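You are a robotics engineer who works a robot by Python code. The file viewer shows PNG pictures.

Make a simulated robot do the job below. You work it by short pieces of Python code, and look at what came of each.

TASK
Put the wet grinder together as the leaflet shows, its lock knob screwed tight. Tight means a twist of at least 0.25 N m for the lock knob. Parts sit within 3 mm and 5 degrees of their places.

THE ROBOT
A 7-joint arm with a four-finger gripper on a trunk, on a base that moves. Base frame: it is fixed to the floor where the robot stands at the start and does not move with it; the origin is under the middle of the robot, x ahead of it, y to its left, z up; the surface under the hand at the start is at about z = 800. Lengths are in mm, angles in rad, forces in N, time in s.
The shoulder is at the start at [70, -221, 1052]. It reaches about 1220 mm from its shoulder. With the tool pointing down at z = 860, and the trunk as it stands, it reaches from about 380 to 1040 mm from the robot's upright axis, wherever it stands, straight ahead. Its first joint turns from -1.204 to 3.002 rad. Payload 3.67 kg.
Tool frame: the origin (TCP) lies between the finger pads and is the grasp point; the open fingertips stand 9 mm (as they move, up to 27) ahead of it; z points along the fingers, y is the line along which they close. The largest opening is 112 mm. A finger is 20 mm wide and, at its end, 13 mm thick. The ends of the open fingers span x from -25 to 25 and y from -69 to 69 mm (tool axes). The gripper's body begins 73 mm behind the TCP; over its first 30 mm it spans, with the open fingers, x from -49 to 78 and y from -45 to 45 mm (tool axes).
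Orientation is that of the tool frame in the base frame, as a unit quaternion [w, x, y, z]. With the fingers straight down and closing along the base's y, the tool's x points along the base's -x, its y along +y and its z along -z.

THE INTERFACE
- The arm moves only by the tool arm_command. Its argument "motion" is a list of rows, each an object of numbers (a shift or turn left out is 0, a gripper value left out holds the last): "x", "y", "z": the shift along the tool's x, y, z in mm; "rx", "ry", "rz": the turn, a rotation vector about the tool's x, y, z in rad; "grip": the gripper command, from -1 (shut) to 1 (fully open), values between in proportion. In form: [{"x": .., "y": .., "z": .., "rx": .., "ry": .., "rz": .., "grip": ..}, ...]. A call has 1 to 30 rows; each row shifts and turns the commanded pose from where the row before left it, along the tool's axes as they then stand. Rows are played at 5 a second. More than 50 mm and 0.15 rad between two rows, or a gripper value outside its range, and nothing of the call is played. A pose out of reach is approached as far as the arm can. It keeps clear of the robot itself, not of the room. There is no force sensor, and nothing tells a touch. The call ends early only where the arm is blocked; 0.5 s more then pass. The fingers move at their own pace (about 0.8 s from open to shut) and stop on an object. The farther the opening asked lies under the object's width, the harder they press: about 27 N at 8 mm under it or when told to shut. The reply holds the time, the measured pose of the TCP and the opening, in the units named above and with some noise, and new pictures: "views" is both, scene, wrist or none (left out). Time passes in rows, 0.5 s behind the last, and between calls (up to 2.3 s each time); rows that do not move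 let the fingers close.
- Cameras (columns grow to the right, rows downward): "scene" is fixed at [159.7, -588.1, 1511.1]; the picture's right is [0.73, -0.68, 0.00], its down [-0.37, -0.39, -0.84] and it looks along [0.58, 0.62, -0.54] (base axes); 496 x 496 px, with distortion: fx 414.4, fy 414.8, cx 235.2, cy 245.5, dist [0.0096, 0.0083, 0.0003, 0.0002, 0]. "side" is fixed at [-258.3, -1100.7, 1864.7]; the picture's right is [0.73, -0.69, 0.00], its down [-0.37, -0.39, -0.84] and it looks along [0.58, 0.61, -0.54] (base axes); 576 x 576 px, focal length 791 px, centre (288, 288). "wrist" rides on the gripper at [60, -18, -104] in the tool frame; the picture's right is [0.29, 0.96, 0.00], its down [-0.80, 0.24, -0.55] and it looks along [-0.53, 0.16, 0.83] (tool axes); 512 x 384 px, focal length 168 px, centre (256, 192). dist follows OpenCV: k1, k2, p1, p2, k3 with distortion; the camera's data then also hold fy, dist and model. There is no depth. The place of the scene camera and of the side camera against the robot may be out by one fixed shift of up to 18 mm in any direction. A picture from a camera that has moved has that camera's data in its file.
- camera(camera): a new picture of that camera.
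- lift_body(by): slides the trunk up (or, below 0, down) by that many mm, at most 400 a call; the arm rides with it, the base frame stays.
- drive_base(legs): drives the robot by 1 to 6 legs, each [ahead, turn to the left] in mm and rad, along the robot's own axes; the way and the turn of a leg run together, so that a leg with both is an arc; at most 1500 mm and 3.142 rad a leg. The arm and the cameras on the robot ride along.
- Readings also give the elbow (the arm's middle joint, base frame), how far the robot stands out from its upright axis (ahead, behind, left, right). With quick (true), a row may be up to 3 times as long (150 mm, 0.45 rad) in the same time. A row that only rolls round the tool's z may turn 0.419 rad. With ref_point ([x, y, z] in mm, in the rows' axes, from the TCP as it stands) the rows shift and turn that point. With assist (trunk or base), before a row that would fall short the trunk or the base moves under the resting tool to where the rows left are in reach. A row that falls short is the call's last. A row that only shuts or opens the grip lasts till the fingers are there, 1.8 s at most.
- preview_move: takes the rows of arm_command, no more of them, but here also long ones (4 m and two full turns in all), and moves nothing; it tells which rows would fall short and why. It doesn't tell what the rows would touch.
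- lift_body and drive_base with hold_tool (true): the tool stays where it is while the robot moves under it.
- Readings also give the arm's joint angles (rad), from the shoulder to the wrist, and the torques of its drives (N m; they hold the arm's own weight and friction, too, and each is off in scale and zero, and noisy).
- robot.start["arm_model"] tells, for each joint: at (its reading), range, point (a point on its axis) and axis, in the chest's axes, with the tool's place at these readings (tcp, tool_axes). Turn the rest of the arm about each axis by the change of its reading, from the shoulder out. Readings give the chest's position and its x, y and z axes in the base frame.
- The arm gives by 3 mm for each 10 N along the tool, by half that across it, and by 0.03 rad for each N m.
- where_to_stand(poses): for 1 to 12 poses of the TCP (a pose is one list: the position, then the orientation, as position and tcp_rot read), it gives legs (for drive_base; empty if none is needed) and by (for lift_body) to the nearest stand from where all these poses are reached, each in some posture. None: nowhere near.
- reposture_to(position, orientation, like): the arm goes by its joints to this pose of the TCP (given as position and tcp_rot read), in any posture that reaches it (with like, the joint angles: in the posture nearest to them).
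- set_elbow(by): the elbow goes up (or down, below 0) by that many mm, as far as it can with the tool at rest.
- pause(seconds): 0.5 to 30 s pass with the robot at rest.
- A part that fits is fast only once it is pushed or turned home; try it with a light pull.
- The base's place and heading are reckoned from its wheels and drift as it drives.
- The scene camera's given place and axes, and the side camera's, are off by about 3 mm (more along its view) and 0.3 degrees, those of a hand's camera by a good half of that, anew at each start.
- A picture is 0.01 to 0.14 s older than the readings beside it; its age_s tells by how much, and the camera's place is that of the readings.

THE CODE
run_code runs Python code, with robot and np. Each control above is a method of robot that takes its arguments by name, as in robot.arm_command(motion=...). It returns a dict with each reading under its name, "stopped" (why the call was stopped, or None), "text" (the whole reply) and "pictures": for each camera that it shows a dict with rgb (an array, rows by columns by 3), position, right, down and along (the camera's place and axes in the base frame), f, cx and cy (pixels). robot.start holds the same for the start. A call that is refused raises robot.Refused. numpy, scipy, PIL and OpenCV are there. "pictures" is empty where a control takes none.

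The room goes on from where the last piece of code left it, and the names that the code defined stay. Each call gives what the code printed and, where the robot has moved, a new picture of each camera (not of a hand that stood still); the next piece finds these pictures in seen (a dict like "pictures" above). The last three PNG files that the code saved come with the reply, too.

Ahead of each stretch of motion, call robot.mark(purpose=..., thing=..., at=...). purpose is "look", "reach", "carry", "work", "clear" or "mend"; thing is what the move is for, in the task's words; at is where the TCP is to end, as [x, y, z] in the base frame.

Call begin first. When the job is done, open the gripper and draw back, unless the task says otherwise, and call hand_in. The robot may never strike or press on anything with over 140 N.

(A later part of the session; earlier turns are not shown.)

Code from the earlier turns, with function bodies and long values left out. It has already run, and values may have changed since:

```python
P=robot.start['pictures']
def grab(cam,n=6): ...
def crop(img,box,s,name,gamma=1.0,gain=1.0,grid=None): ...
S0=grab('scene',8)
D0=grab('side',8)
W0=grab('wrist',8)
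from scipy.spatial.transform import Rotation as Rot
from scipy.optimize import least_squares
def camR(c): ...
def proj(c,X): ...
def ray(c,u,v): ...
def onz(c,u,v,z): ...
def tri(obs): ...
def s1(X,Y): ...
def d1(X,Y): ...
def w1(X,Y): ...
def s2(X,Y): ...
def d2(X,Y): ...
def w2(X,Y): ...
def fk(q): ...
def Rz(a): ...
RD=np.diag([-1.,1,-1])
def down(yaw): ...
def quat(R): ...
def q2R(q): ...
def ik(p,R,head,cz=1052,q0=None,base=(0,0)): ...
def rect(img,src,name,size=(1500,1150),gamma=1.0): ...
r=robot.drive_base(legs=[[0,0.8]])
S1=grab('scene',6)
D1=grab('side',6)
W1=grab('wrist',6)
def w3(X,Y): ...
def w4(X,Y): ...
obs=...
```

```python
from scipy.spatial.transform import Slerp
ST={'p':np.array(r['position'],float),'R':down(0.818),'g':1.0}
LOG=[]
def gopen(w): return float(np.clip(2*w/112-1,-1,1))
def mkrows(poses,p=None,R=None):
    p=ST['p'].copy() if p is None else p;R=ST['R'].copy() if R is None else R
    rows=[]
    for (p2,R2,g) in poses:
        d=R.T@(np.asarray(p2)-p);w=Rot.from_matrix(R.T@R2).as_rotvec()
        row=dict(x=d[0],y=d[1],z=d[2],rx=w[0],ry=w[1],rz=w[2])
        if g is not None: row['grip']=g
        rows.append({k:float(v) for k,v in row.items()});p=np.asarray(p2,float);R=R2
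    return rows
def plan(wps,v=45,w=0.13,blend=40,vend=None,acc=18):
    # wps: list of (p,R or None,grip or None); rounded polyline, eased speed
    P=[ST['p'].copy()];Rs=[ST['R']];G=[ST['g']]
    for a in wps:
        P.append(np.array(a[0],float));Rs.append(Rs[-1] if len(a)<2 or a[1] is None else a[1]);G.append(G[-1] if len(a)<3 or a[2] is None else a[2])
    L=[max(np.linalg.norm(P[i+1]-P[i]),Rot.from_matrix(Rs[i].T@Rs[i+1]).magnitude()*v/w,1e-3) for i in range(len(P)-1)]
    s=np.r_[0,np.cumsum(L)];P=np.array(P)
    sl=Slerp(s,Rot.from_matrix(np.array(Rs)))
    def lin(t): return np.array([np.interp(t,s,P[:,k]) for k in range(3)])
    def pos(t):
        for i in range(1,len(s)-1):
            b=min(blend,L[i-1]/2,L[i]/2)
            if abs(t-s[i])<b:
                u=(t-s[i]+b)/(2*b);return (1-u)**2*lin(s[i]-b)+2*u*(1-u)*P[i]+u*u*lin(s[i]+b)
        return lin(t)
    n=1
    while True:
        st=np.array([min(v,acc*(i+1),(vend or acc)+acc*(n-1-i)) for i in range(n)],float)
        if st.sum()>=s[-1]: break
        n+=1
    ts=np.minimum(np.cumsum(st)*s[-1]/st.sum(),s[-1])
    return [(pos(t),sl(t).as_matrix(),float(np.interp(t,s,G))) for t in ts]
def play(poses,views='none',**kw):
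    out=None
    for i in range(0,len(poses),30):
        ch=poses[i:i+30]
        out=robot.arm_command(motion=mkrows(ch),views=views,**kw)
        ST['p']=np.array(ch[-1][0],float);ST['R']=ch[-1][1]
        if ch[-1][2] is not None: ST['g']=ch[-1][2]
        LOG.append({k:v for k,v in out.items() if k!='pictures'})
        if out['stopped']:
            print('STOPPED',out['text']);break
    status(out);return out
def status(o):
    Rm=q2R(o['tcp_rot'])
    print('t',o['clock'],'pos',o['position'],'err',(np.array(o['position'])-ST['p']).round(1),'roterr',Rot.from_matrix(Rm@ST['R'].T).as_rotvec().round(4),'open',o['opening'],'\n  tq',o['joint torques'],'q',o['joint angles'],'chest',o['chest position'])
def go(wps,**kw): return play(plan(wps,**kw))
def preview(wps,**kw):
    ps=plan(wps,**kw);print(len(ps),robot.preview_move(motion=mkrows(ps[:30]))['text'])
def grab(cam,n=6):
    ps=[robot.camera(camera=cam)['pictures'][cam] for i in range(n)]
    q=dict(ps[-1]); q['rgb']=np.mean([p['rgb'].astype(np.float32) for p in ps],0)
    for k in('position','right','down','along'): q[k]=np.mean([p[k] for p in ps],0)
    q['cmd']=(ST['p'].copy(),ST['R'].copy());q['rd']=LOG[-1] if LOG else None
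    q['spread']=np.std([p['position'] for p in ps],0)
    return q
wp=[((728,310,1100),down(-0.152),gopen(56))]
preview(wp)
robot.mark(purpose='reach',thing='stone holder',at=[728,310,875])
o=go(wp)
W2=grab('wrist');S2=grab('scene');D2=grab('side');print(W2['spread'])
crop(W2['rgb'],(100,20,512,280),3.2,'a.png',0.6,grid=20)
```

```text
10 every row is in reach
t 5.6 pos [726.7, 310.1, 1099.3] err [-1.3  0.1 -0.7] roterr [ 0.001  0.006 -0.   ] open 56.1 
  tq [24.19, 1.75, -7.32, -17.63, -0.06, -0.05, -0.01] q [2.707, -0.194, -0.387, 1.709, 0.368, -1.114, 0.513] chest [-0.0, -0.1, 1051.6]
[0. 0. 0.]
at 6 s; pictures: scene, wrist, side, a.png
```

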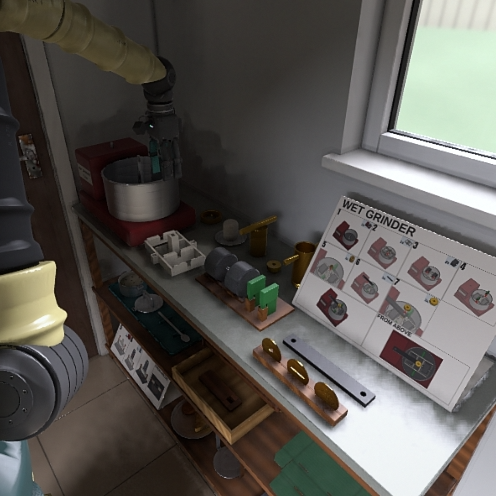

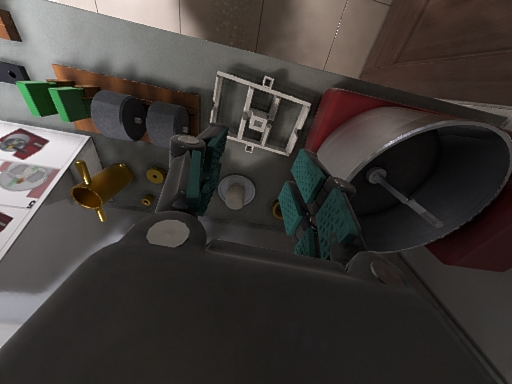

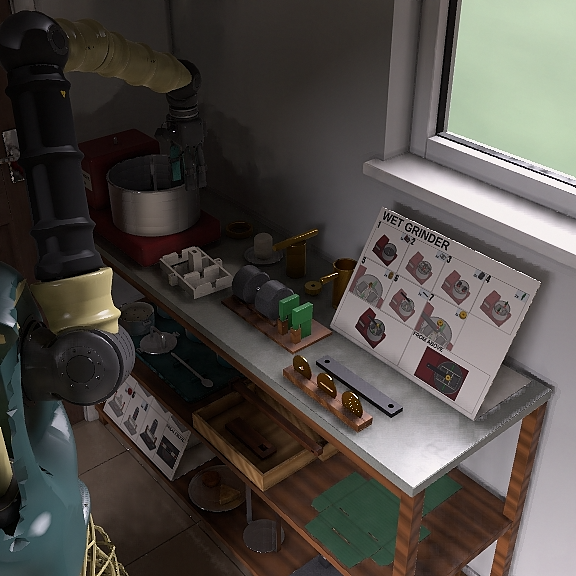

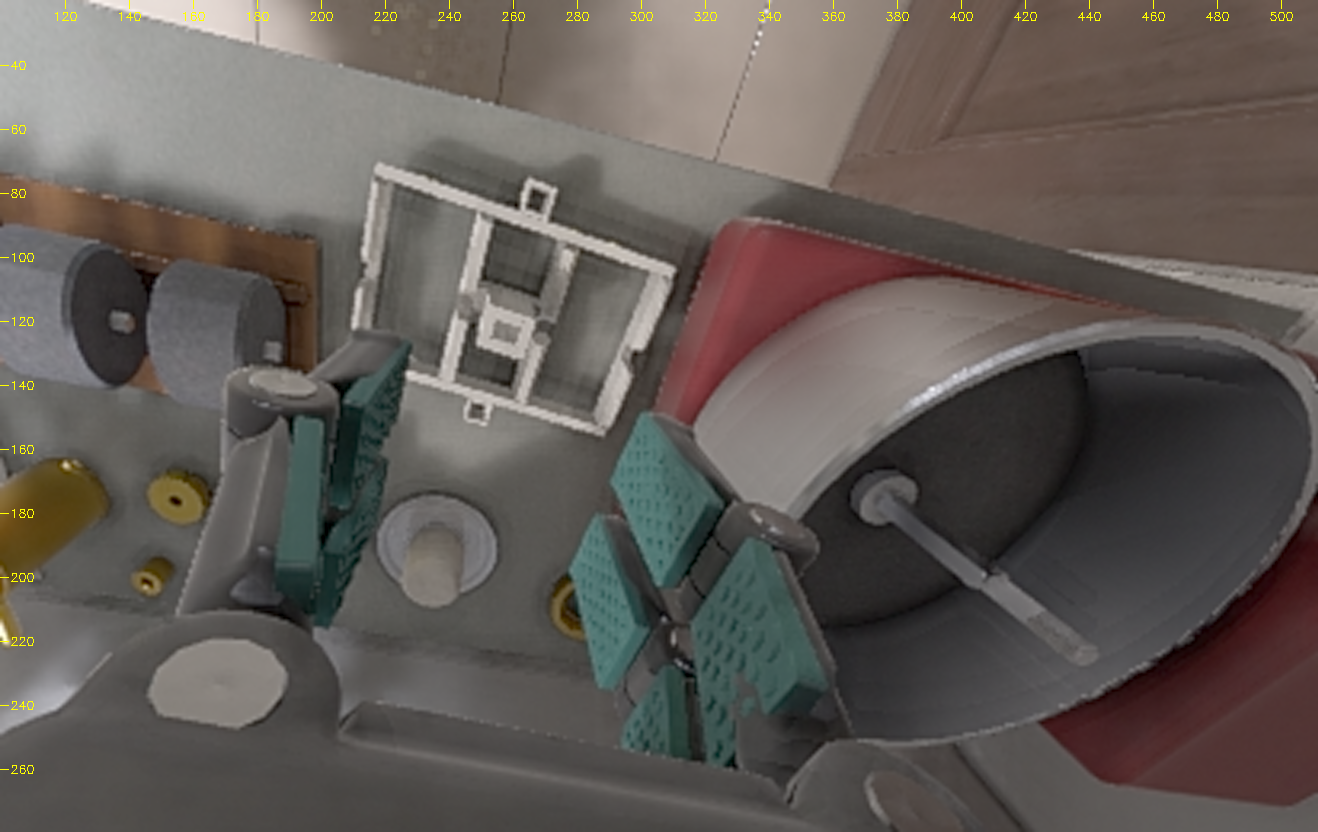

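```python
crop(W2['rgb'],(355,150,465,245),10,'a.png',0.7,1.8,grid=10)
crop(W2['rgb'],(200,60,320,165),10,'b.png',0.8,grid=10)
crop(W2['rgb'],(0,50,210,225),6,'c.png',0.7,grid=10)
```

```text
at 6 s; pictures: a.png, b.png, c.png
```

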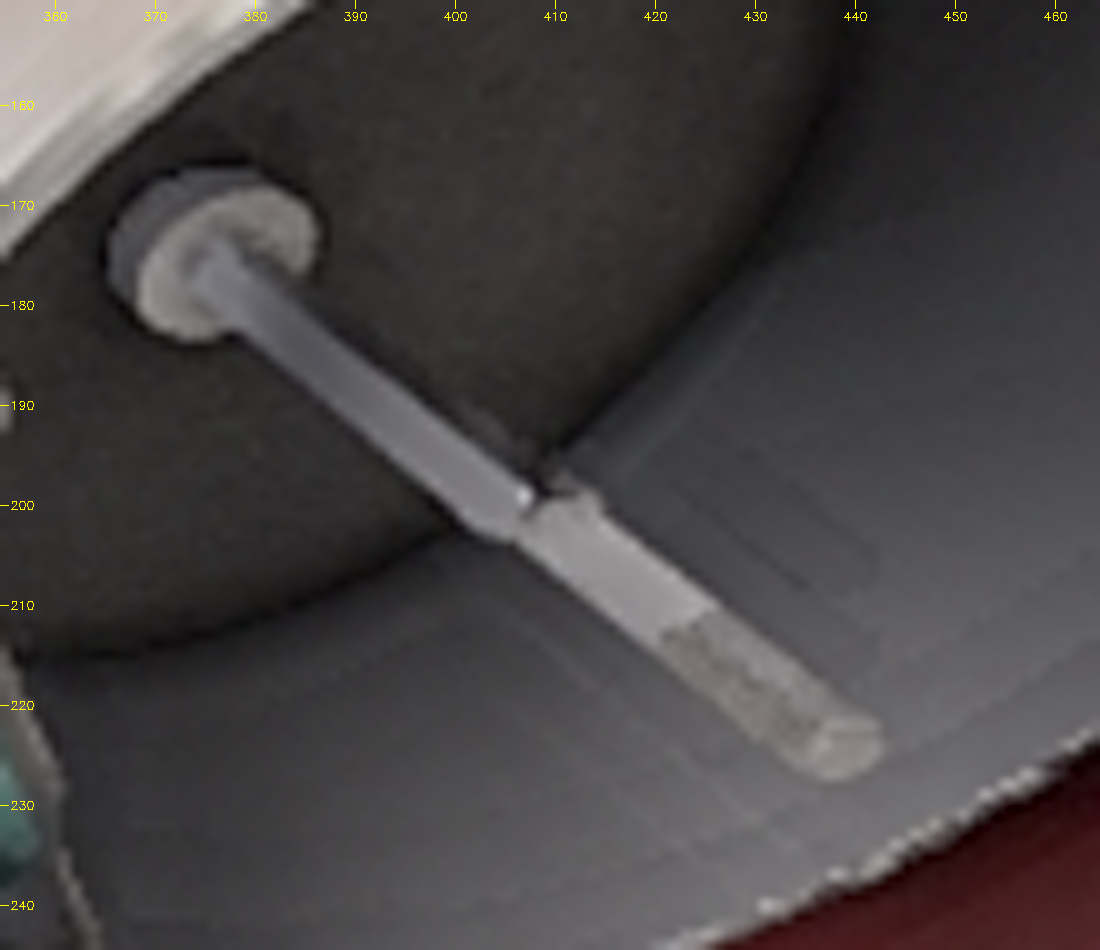

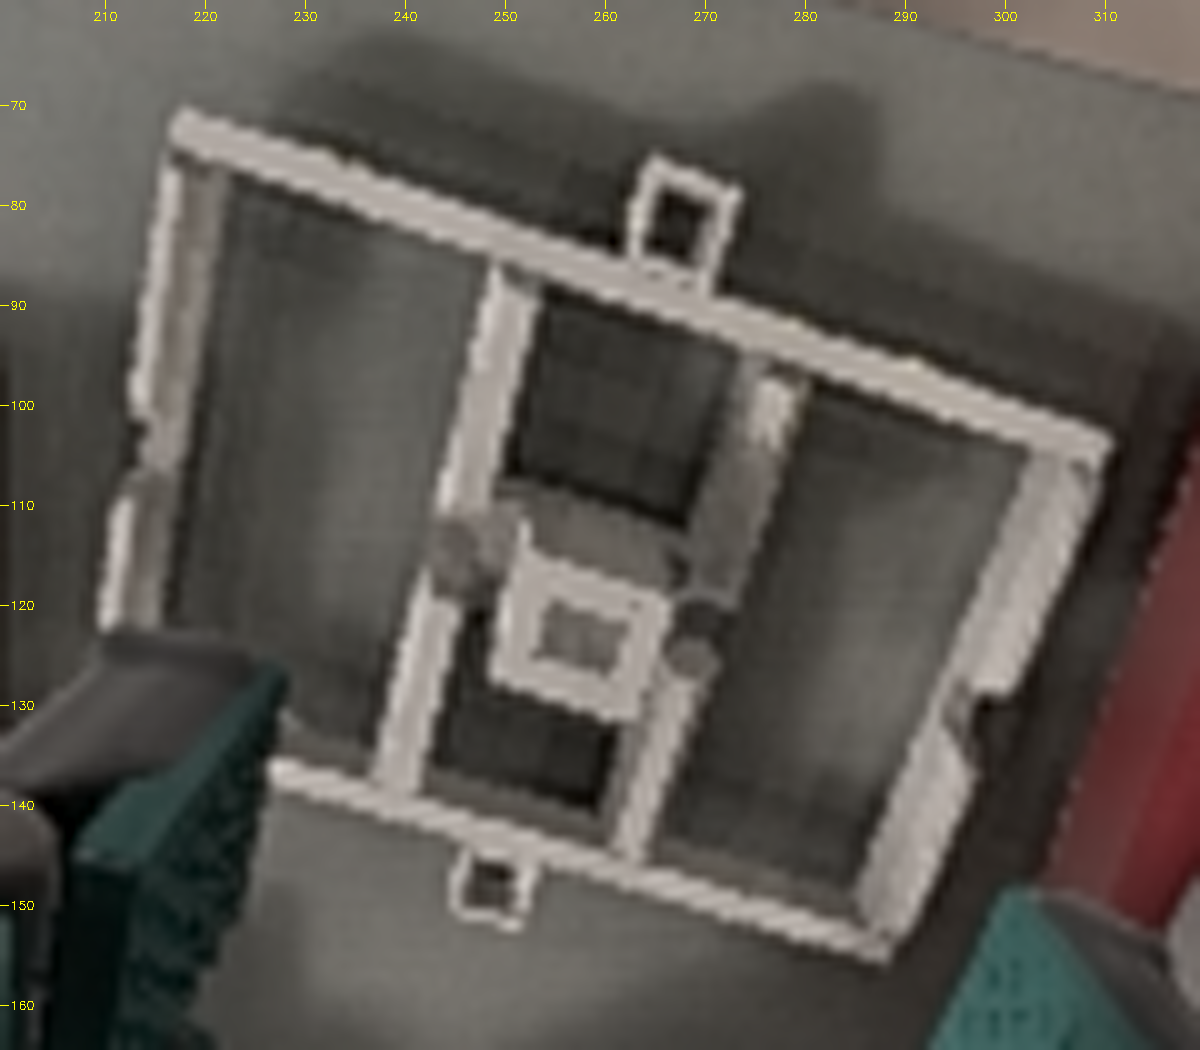

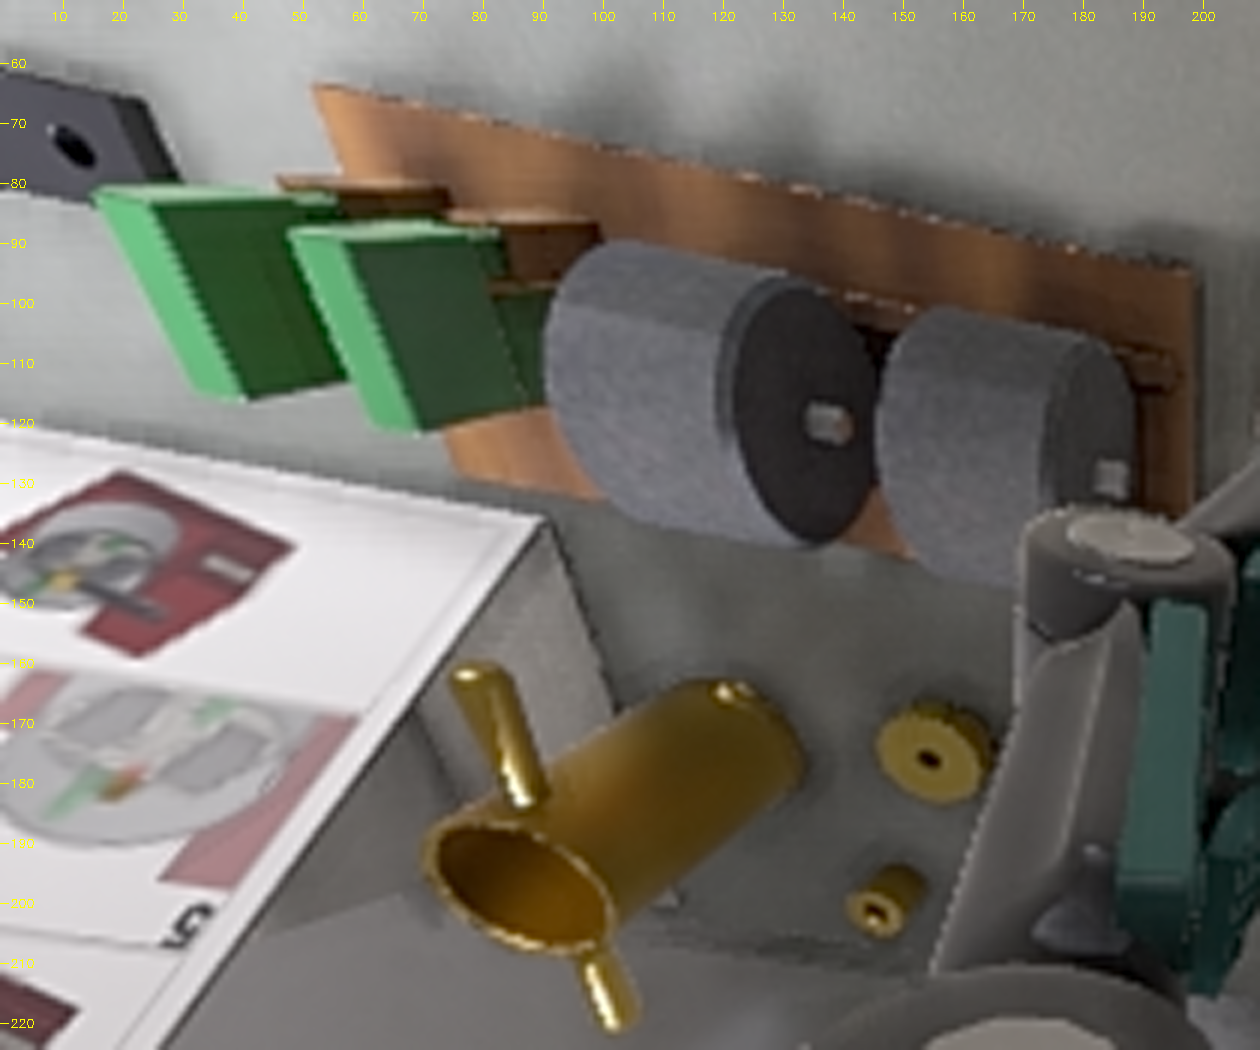

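```python
def w5(X,Y): return (355+X/10,150+Y/10)
def w6(X,Y): return (200+X/10,60+Y/10)
def w7(X,Y): return (X/6,50+Y/6)
obs={
'hubtop':[(W0,*w2(442,420)),(W1,*w3(314,425)),(W2,*w6(581,638))],
'socketnear':[(W0,*w2(492,235)),(W1,*w3(474,334)),(W2,*w6(682,222))],
'socketfar':[(W0,*w2(205,462)),(W1,*w3(162,435)),(W2,*w6(490,885))],
'c++':[(W1,*w3(258,622)),(W2,*w6(886,966))],
'c-+':[(W0,*w2(610,333)),(W1,*w3(503,550)),(W2,*w6(1116,437))],
'c--':[(W1,*w3(385,87)),(W2,*w6(180,104))],
'boardc3':[(W0,*w1(1153,677)),(W1,*w4(1094,612)),(W2,*w7(1198,270))],
'boardc1':[(W0,*w1(812,541)),(W2,*w7(312,84))],
'armholeA':[(W0,*w1(676,551)),(W2,*w7(73,146))],
'knob':[(W1,*w4(420,567)),(W2,*w7(929,759))],
'sleeve':[(W1,*w4(150,583)),(W2,*w7(876,912))],
'collar':[(W1,*w3(440,965)),(W2,*w5(228,262))],
'ax1':[(W1,*w4(748,358)),(W2,*w7(842,428))],
}
for k,o in obs.items():
    print(k,tri(o))
C=tri(obs['collar'])[0]
def onvert(c,u,v,xy):
    d=ray(c,u,v);p=c['position'];t=((np.array(xy)-p[:2])@d[:2])/(d[:2]@d[:2]);return p+t*d
for nm,p in [('tip',(842,747)),('thread start',(690,635)),('sq top',(545,510))]:
    print(nm,onvert(W2,*w5(*p),C[:2]))
```

```text
hubtop (array([728.103, 312.594, 880.525]), [array([-0.32, -0.12]), array([0.72, 0.6 ]), array([-1.02,  0.43])])
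socketnear (array([663.186, 321.844, 834.276]), [array([ 0.02, -0.36]), array([0.39, 0.83]), array([-1.23,  0.54])])
socketfar (array([792.178, 301.828, 835.454]), [array([-0.34, -0.05]), array([0.93, 0.46]), array([-0.9 ,  0.55])])
c++ (array([804.117, 401.379, 816.471]), [array([ 0.07, -0.09]), array([0.02, 0.18])])
c-+ (array([686.029, 412.341, 834.693]), [array([-0.07, -0.19]), array([0.52, 0.53]), array([-1.13,  0.57])])
c-- (array([658.031, 228.251, 813.302]), [array([ 0.37, -0.19]), array([-0.03,  0.7 ])])
boardc3 (array([704.811, 185.851, 803.333]), [array([-0.04, -0.63]), array([0.54, 1.82]), array([-1.83,  0.35])])
boardc1 (array([690.222, -84.629, 804.156]), [array([-0.18,  0.28]), array([-0.1 , -0.54])])
armholeA (array([ 718.292, -163.965,  809.066]), [array([-0.08,  0.13]), array([-0.03, -0.22])])
knob (array([914.726,  61.828, 802.566]), [array([ 0.07, -0.13]), array([0.05, 0.14])])
sleeve (array([1002.184,   23.857,  808.45 ]), [array([ 0.05, -0.12]), array([0.04, 0.11])])
collar (array([795.224, 583.517, 882.803]), [array([0.03, 0.43]), array([-0.62, -0.43])])
ax1 (array([765.797,  74.847, 833.623]), [array([-0.01, -0.02]), array([0.01, 0.04])])
tip [ 795.657  583.314 1029.968]
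thread start [ 796.357  582.982 1004.997]
sq top [795.21  583.523 973.939]
at 6 s; pictures: none, as the robot has not moved
```

```python
o=go([((729,312.5,950),down(-0.152),None)])
W3=grab('wrist');S3=grab('scene');D3=grab('side')
crop(W3['rgb'],(130,0,512,280),3.4,'a.png',0.7,grid=20)
```

```text
t 7.1 pos [727.5, 311.1, 948.7] err [-1.5 -1.4 -1.3] roterr [0.001 0.006 0.002] open 56.1 
  tq [26.12, 0.53, -7.05, -14.72, 0.06, 0.0, 0.03] q [2.56, -0.161, -0.34, 1.819, 0.428, -0.852, 0.469] chest [-0.2, -0.2, 1051.2]
at 7 s; pictures: scene, wrist, side, a.png
```

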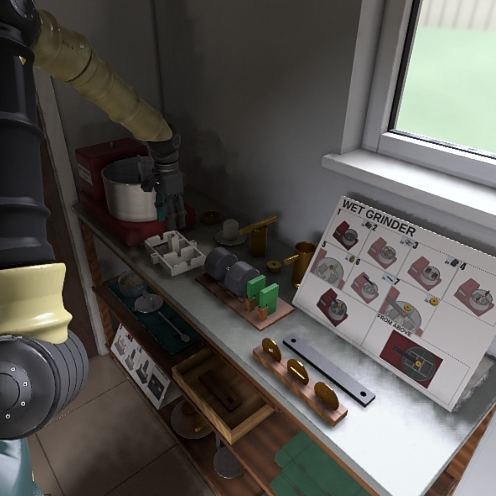

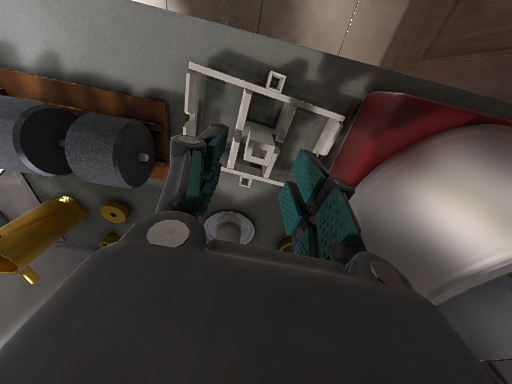

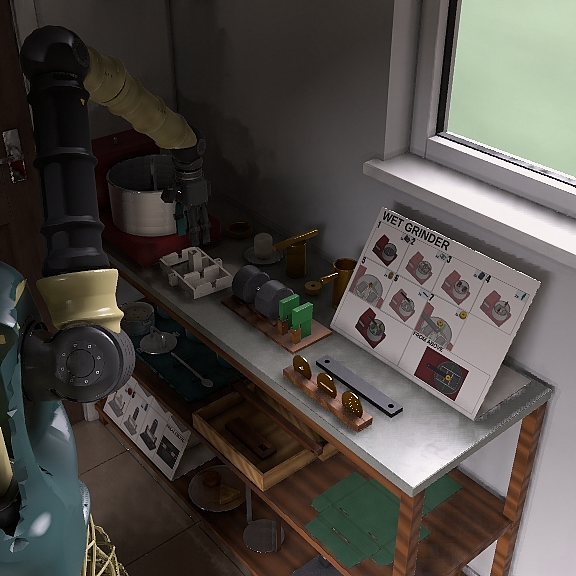

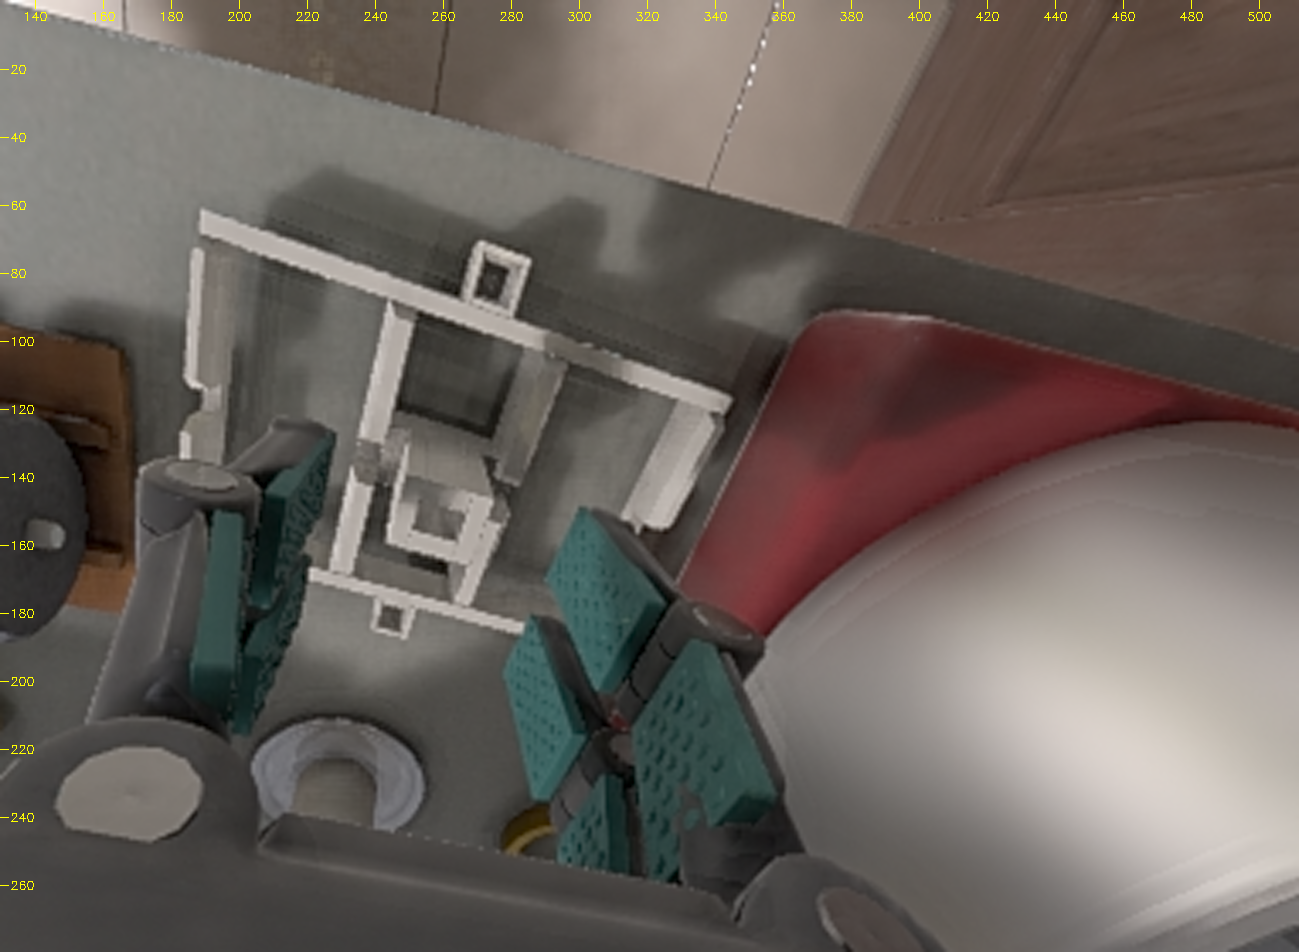

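```python
crop(W3['rgb'],(175,50,355,200),7,'a.png',0.8,grid=10)
crop(W3['rgb'],(0,50,180,260),6,'b.png',0.6,grid=10)
```

```text
at 7 s; pictures: a.png, b.png
```

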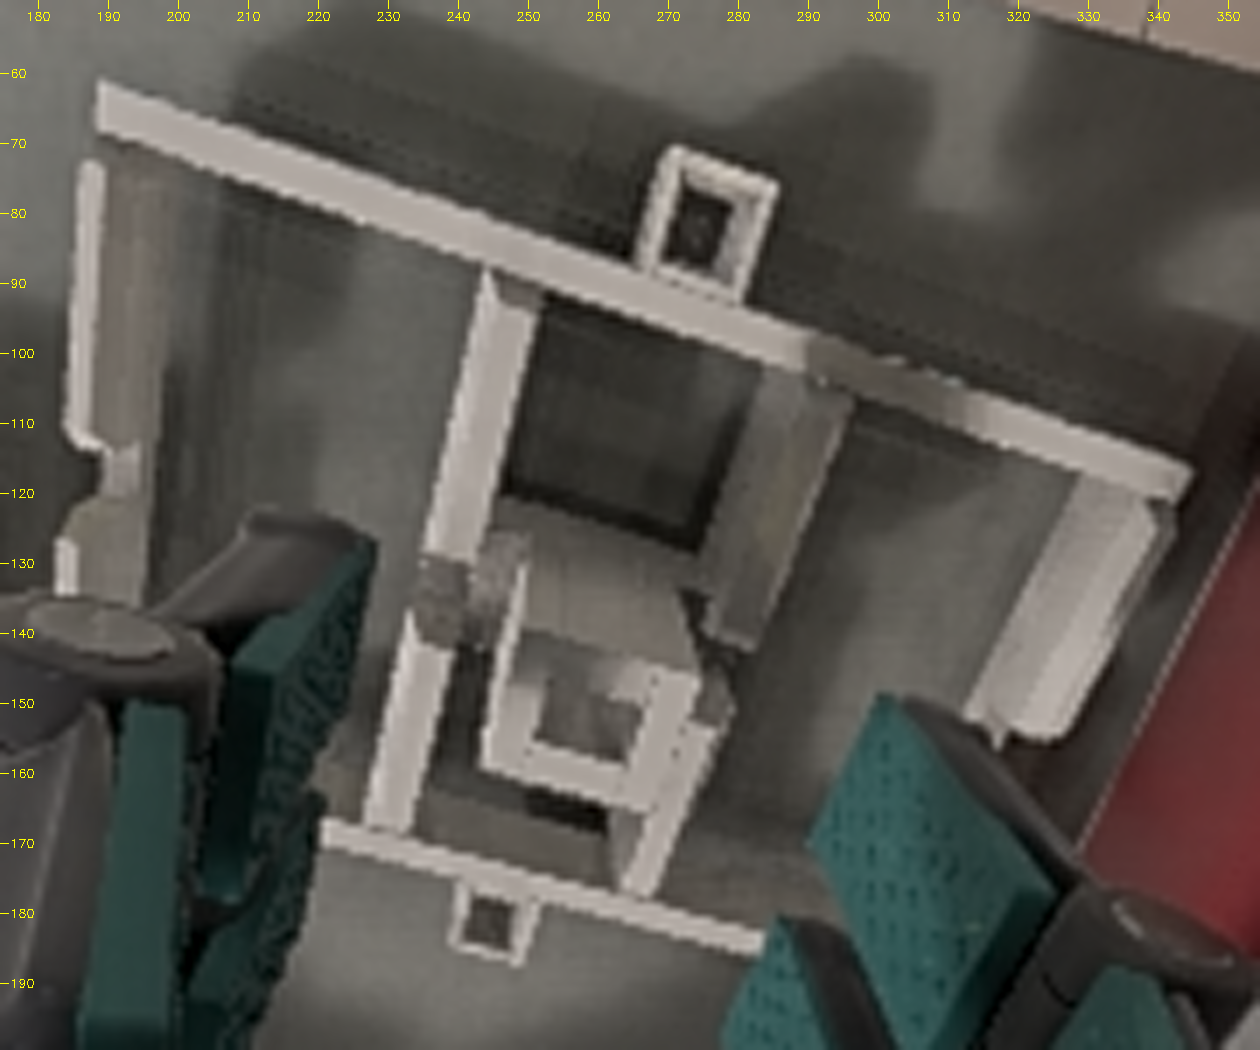

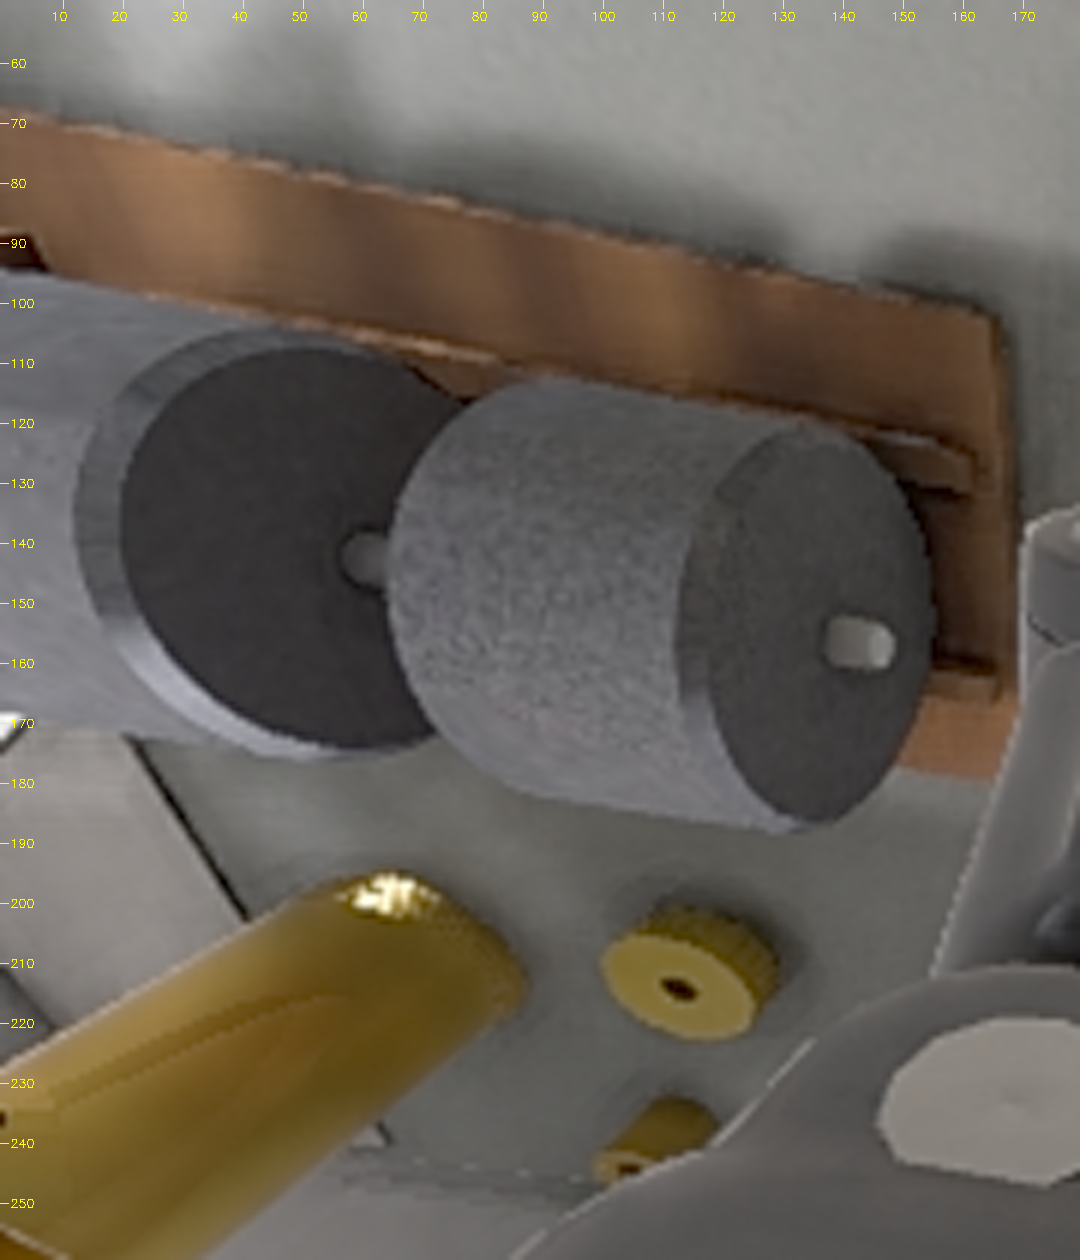

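```python
def toolcam(c):
    rd=c['rd'];Rm=q2R(rd['tcp_rot']);return Rm.T@(c['position']-rd['position']),camR(c)@Rm
print(toolcam(W2),toolcam(W3))
st=robot.start;print(q2R(st['tcp_rot']).T@(P['wrist']['position']-st['position']),camR(P['wrist'])@q2R(st['tcp_rot']))
crop(W1['rgb'],(100,100,200,215),9,'a.png',0.6,grid=10)
crop(W1['rgb'],(300,155,410,280),9,'b.png',0.6,grid=10)
crop((W2['rgb']),(170,115,370,265),6.5,'c.png',0.6,grid=10)
```

```text
(array([  61.843,  -18.439, -104.023]), array([[ 0.289,  0.957,  0.001],
       [-0.796,  0.241, -0.556],
       [-0.532,  0.16 ,  0.831]])) (array([  61.27 ,  -19.741, -105.726]), array([[ 0.288,  0.958,  0.001],
       [-0.795,  0.24 , -0.557],
       [-0.534,  0.16 ,  0.83 ]]))
[  60.9  -20.  -104.1] [[ 0.287  0.958 -0.   ]
 [-0.797  0.239 -0.554]
 [-0.531  0.159  0.832]]
at 7 s; pictures: a.png, b.png, c.png
```

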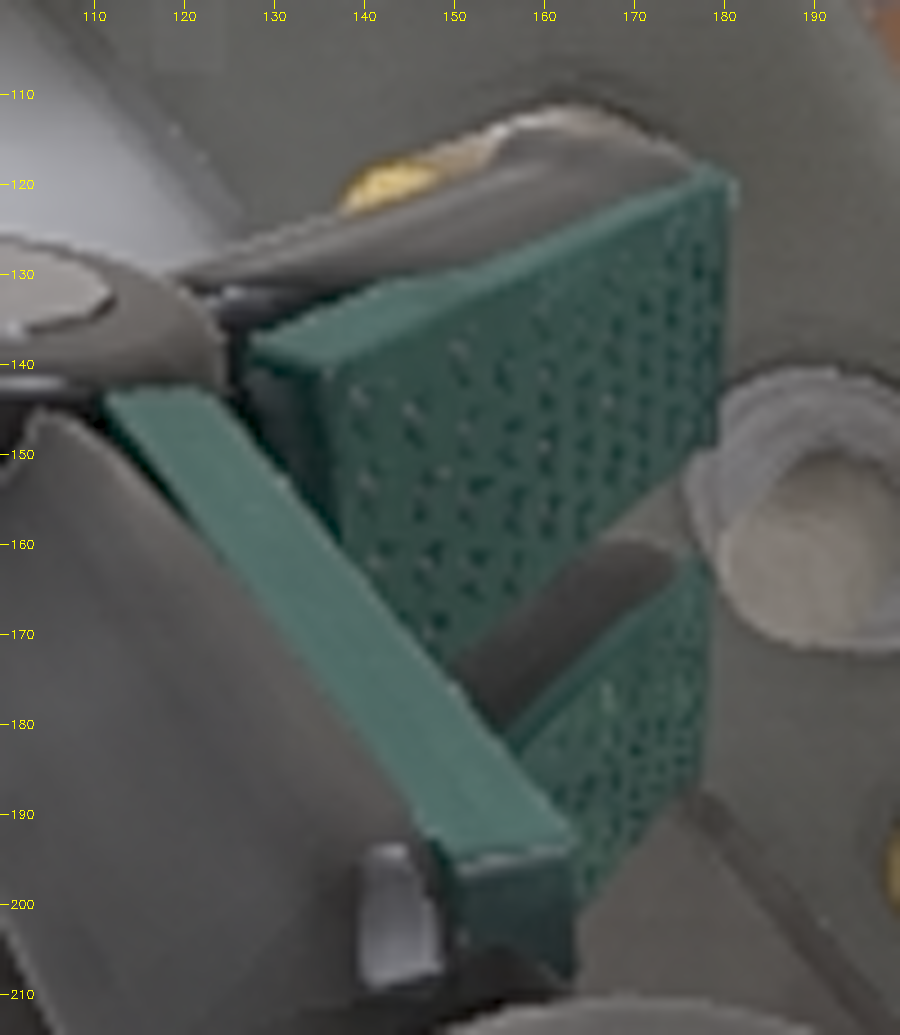

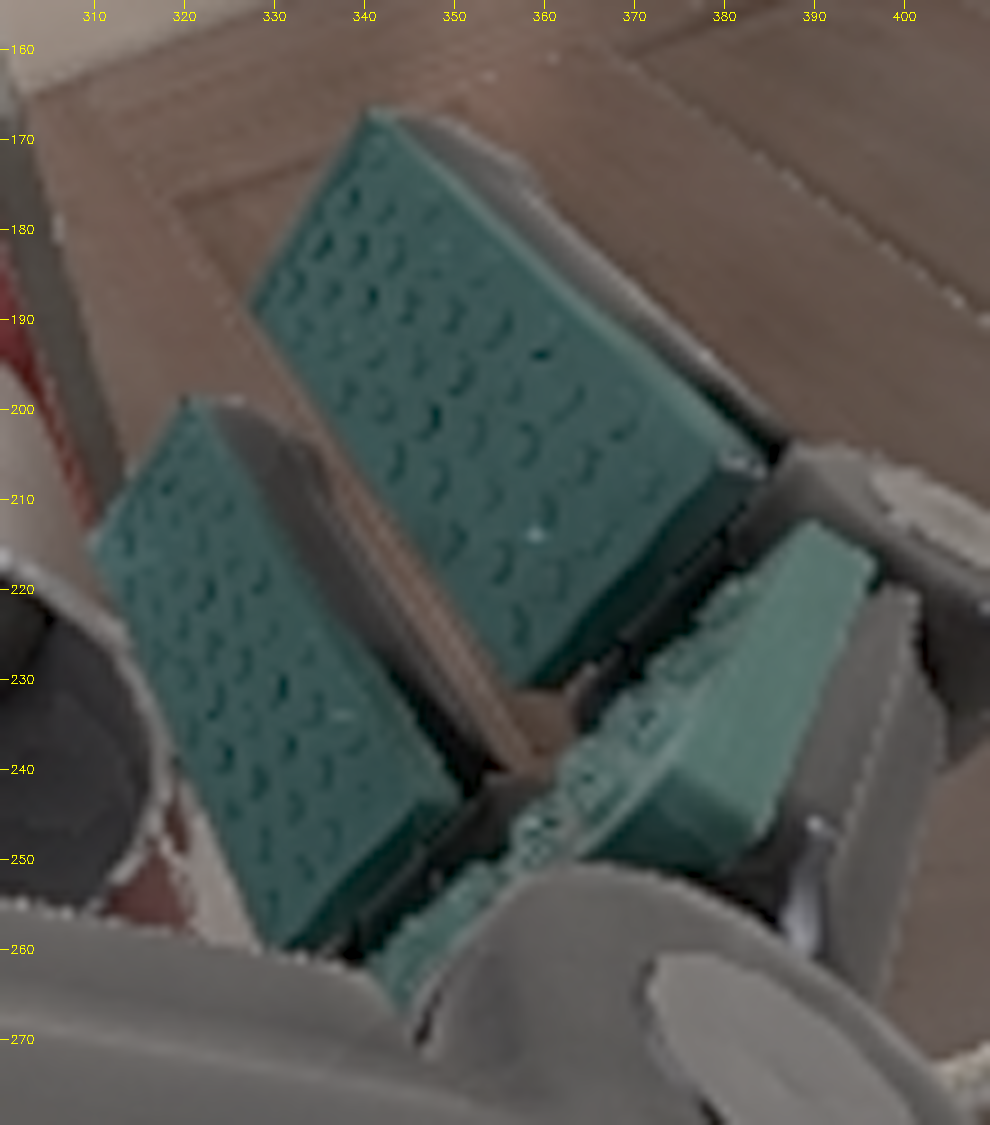

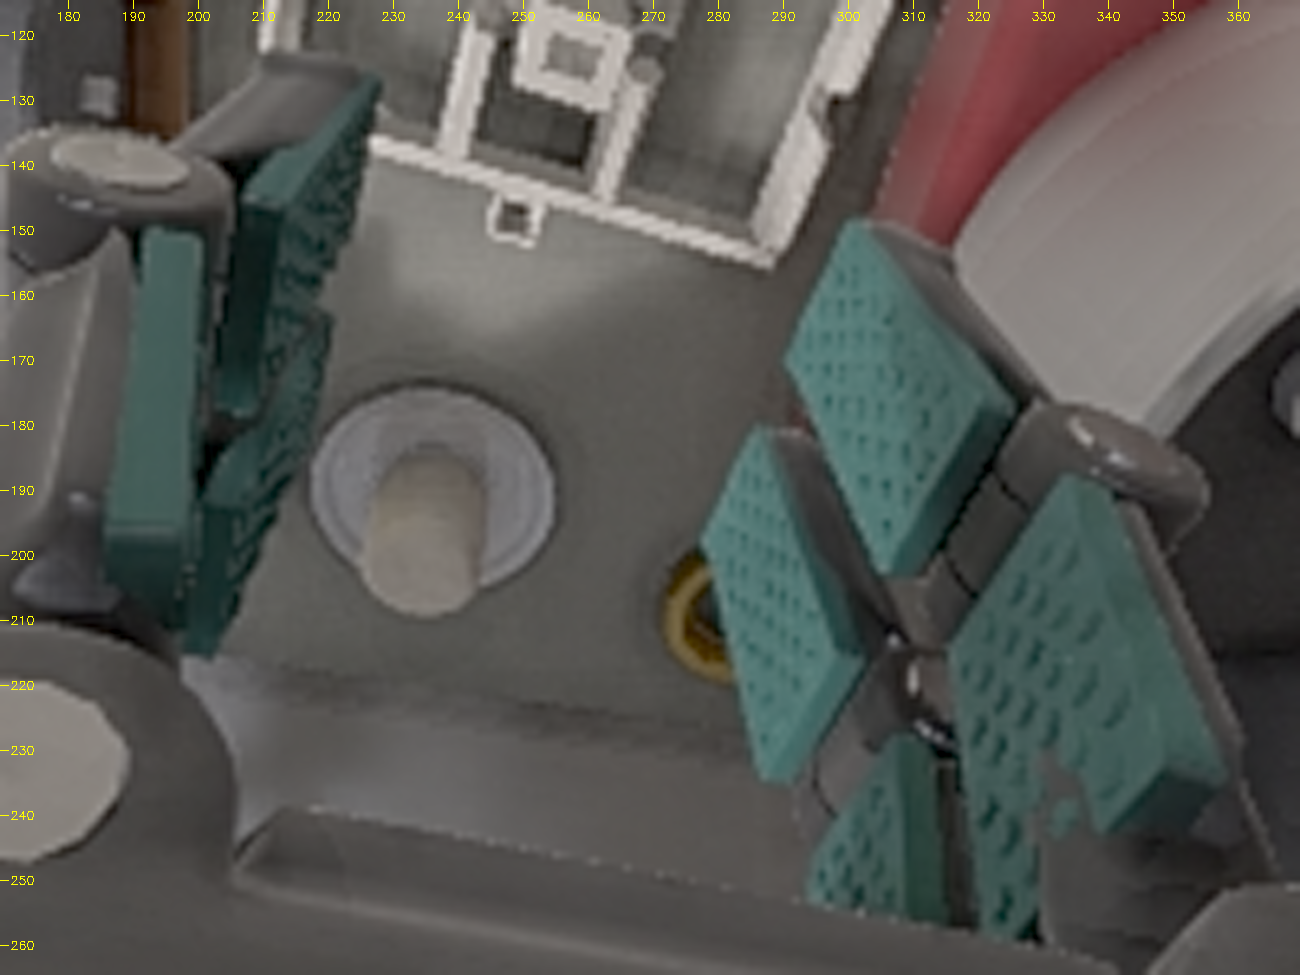

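```python
print(W3['position'],W3['along'],W3['age_s'])
print(seen['wrist']['position'],seen['wrist']['along'],seen['wrist']['age_s'])
for i in range(3):
    p=robot.camera(camera='wrist')['pictures']['wrist'];print(p['position'],p['along'],p['right'],p['age_s'])
print(robot.preview_move(motion=[{'x':0}]))
print(LOG[-1]['text'])
for L in LOG:
    p,R,_=fk(L['joint angles']);A=np.array(L['chest axes']).T
    print(A@p+L['chest position'],L['position'],Rot.from_matrix(A@R@q2R(L['tcp_rot']).T).as_rotvec())
```

```text
[ 664.6  300.7 1054.8] [ 0.547  0.078 -0.833] 0.064
[ 664.6  300.7 1054.8] [ 0.547  0.078 -0.833] 0.064
[ 664.6  300.7 1054.8] [ 0.547  0.078 -0.833] [-0.142  0.99   0.   ] 0.064
[ 664.6  300.7 1054.8] [ 0.547  0.078 -0.833] [-0.142  0.99   0.   ] 0.064
[ 664.6  300.7 1054.8] [ 0.547  0.078 -0.833] [-0.142  0.99   0.   ] 0.064
{'stopped': None, 'text': 'every row is in reach', 'every row is in reach': '', 'pictures': {}}
clock: 7.1
position: [727.5, 311.1, 948.7]
tcp_rot: [-0.003, 0.075, 0.997, 0.0]
opening: 56.1
joint angles: [2.56, -0.161, -0.34, 1.819, 0.428, -0.852, 0.469]
joint torques: [26.12, 0.53, -7.05, -14.72, 0.06, 0.0, 0.03]
elbow: [369.3, 173.6, 1464.2]
joints allow a turn about the tool's z of: [0.349, -4.712]
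trunk travel left (down, up): [-500.0, 340.0]
robot x, y, heading: [2.7, -1.1, 0.818]
stands out: [793.0, 280.0, 300.0, 385.0]
chest position: [-0.2, -0.2, 1051.2]
chest axes: [[0.6832, 0.7302, 0.0], [-0.7302, 0.6832, 0.0001], [0.0001, -0.0001, 1.0]]
[ 725.237  310.318 1098.965] [726.7, 310.1, 1099.3] [ 0.    -0.003  0.003]
[726.942 310.969 949.136] [727.5, 311.1, 948.7] [ 0.    -0.002 -0.   ]
at 7 s; pictures: scene, wrist, side
```

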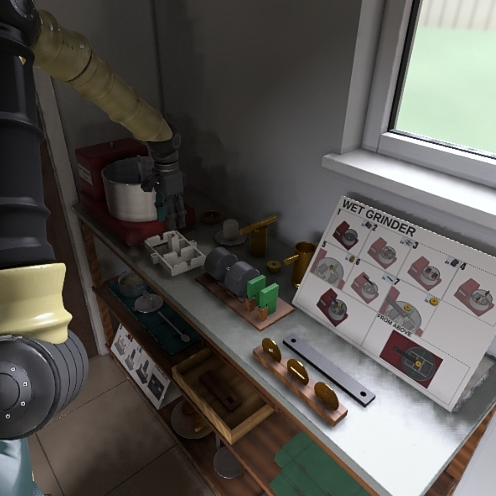

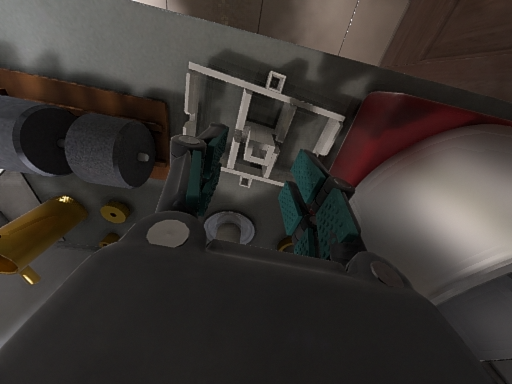

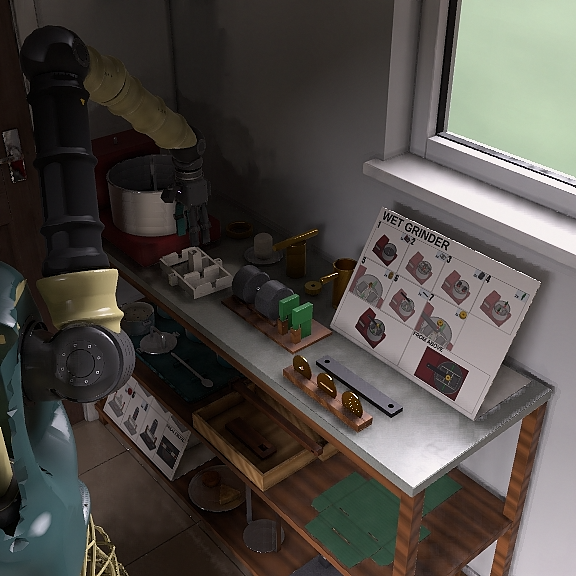

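```python
CR0=np.array([[0.287,0.9579,0.0],[-0.7973,0.2387,-0.5544],[-0.531,0.1593,0.8323]]);CR0=Rot.from_matrix(CR0).as_matrix()
CP0=np.array([60.9,-19.5,-104.5])
def tcam(d=np.zeros(6)):
    R=CR0@Rot.from_rotvec(d[3:]).as_matrix().T
    return dict(position=CP0+d[:3],right=R[0],down=R[1],along=R[2],f=168.1,cx=256.,cy=192.)
pads=[(25,-1,0,180.9,119.8),(5,-1,0,179.6,149.4),(-25,-1,0,177.6,187.8),(25,1,0,340.9,167.0),(5,1,0,327.8,188.9),(-5,1,0,320.6,199.2),(-25,1,0,309.8,215.9),
(25,-1,1,228.5,127.3),(-5,-1,1,220.8,163.5),(25,1,1,300.5,149.2),(5,1,1,290.8,170.4),(-5,1,1,286.5,180.8),(-25,1,1,277.7,199.3)]
def padres(d,e):
    c=tcam(d);out=[]
    for x,s,k,u,v in pads:
        xx=np.sign(x)*(abs(x)+(e[2] if abs(x)>10 else e[3]))
        out+=list((proj(c,[xx,s*([56,28][k]+e[4]),[9+e[0],24+e[1]][k]])[0]-[u,v])/0.4)
    return np.r_[out,e[0]/1,e[1]/5,e[2]/1,e[3]/1,e[4]/0.7]
s=least_squares(lambda x:np.r_[padres(x[:6],x[6:]),x[:3]/2,x[3:6]/0.004],np.zeros(11))
print(s.x,(s.fun*0.4).round(2));print(CP0+s.x[:3])
print(np.sqrt(np.diag(np.linalg.inv(s.jac.T@s.jac))))
for W in (W1,W2,W3):
    Rt=camR(W).T@CR0; print(W['position'],W['position']-Rt@CP0,Rot.from_matrix(Rt@RD.T).as_rotvec())
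```

```text
[-2.554  0.978  0.929 -0.006  0.001  0.004 -0.285  1.324  0.361  0.353  0.915] [-0.17  0.17 -0.2   0.5   0.18 -1.34  0.13 -0.16 -0.64  0.02  0.01  0.16 -0.11  0.84  0.   -0.29  0.43  0.71  0.35 -0.55  0.07  0.25 -0.39  0.34  0.43 -0.58
 -0.11  0.11  0.14  0.14  0.52 -0.51  0.2   0.19 -0.61  0.12  0.4 ]
[  58.346  -18.522 -103.571]
[0.537 0.539 1.059 0.003 0.004 0.002 0.89  1.042 0.199 0.153 0.295]
[ 663.9  184.4 1310.9] [ 691.08   242.208 1206.363] [0.    0.001 0.82 ]
[ 663.4  301.2 1203.7] [ 726.121  311.373 1098.943] [-0.     0.004 -0.15 ]
[ 664.6  300.7 1054.8] [727.497 310.892 950.169] [-0.001  0.002 -0.149]
at 7 s; pictures: none, as the robot has not moved
```

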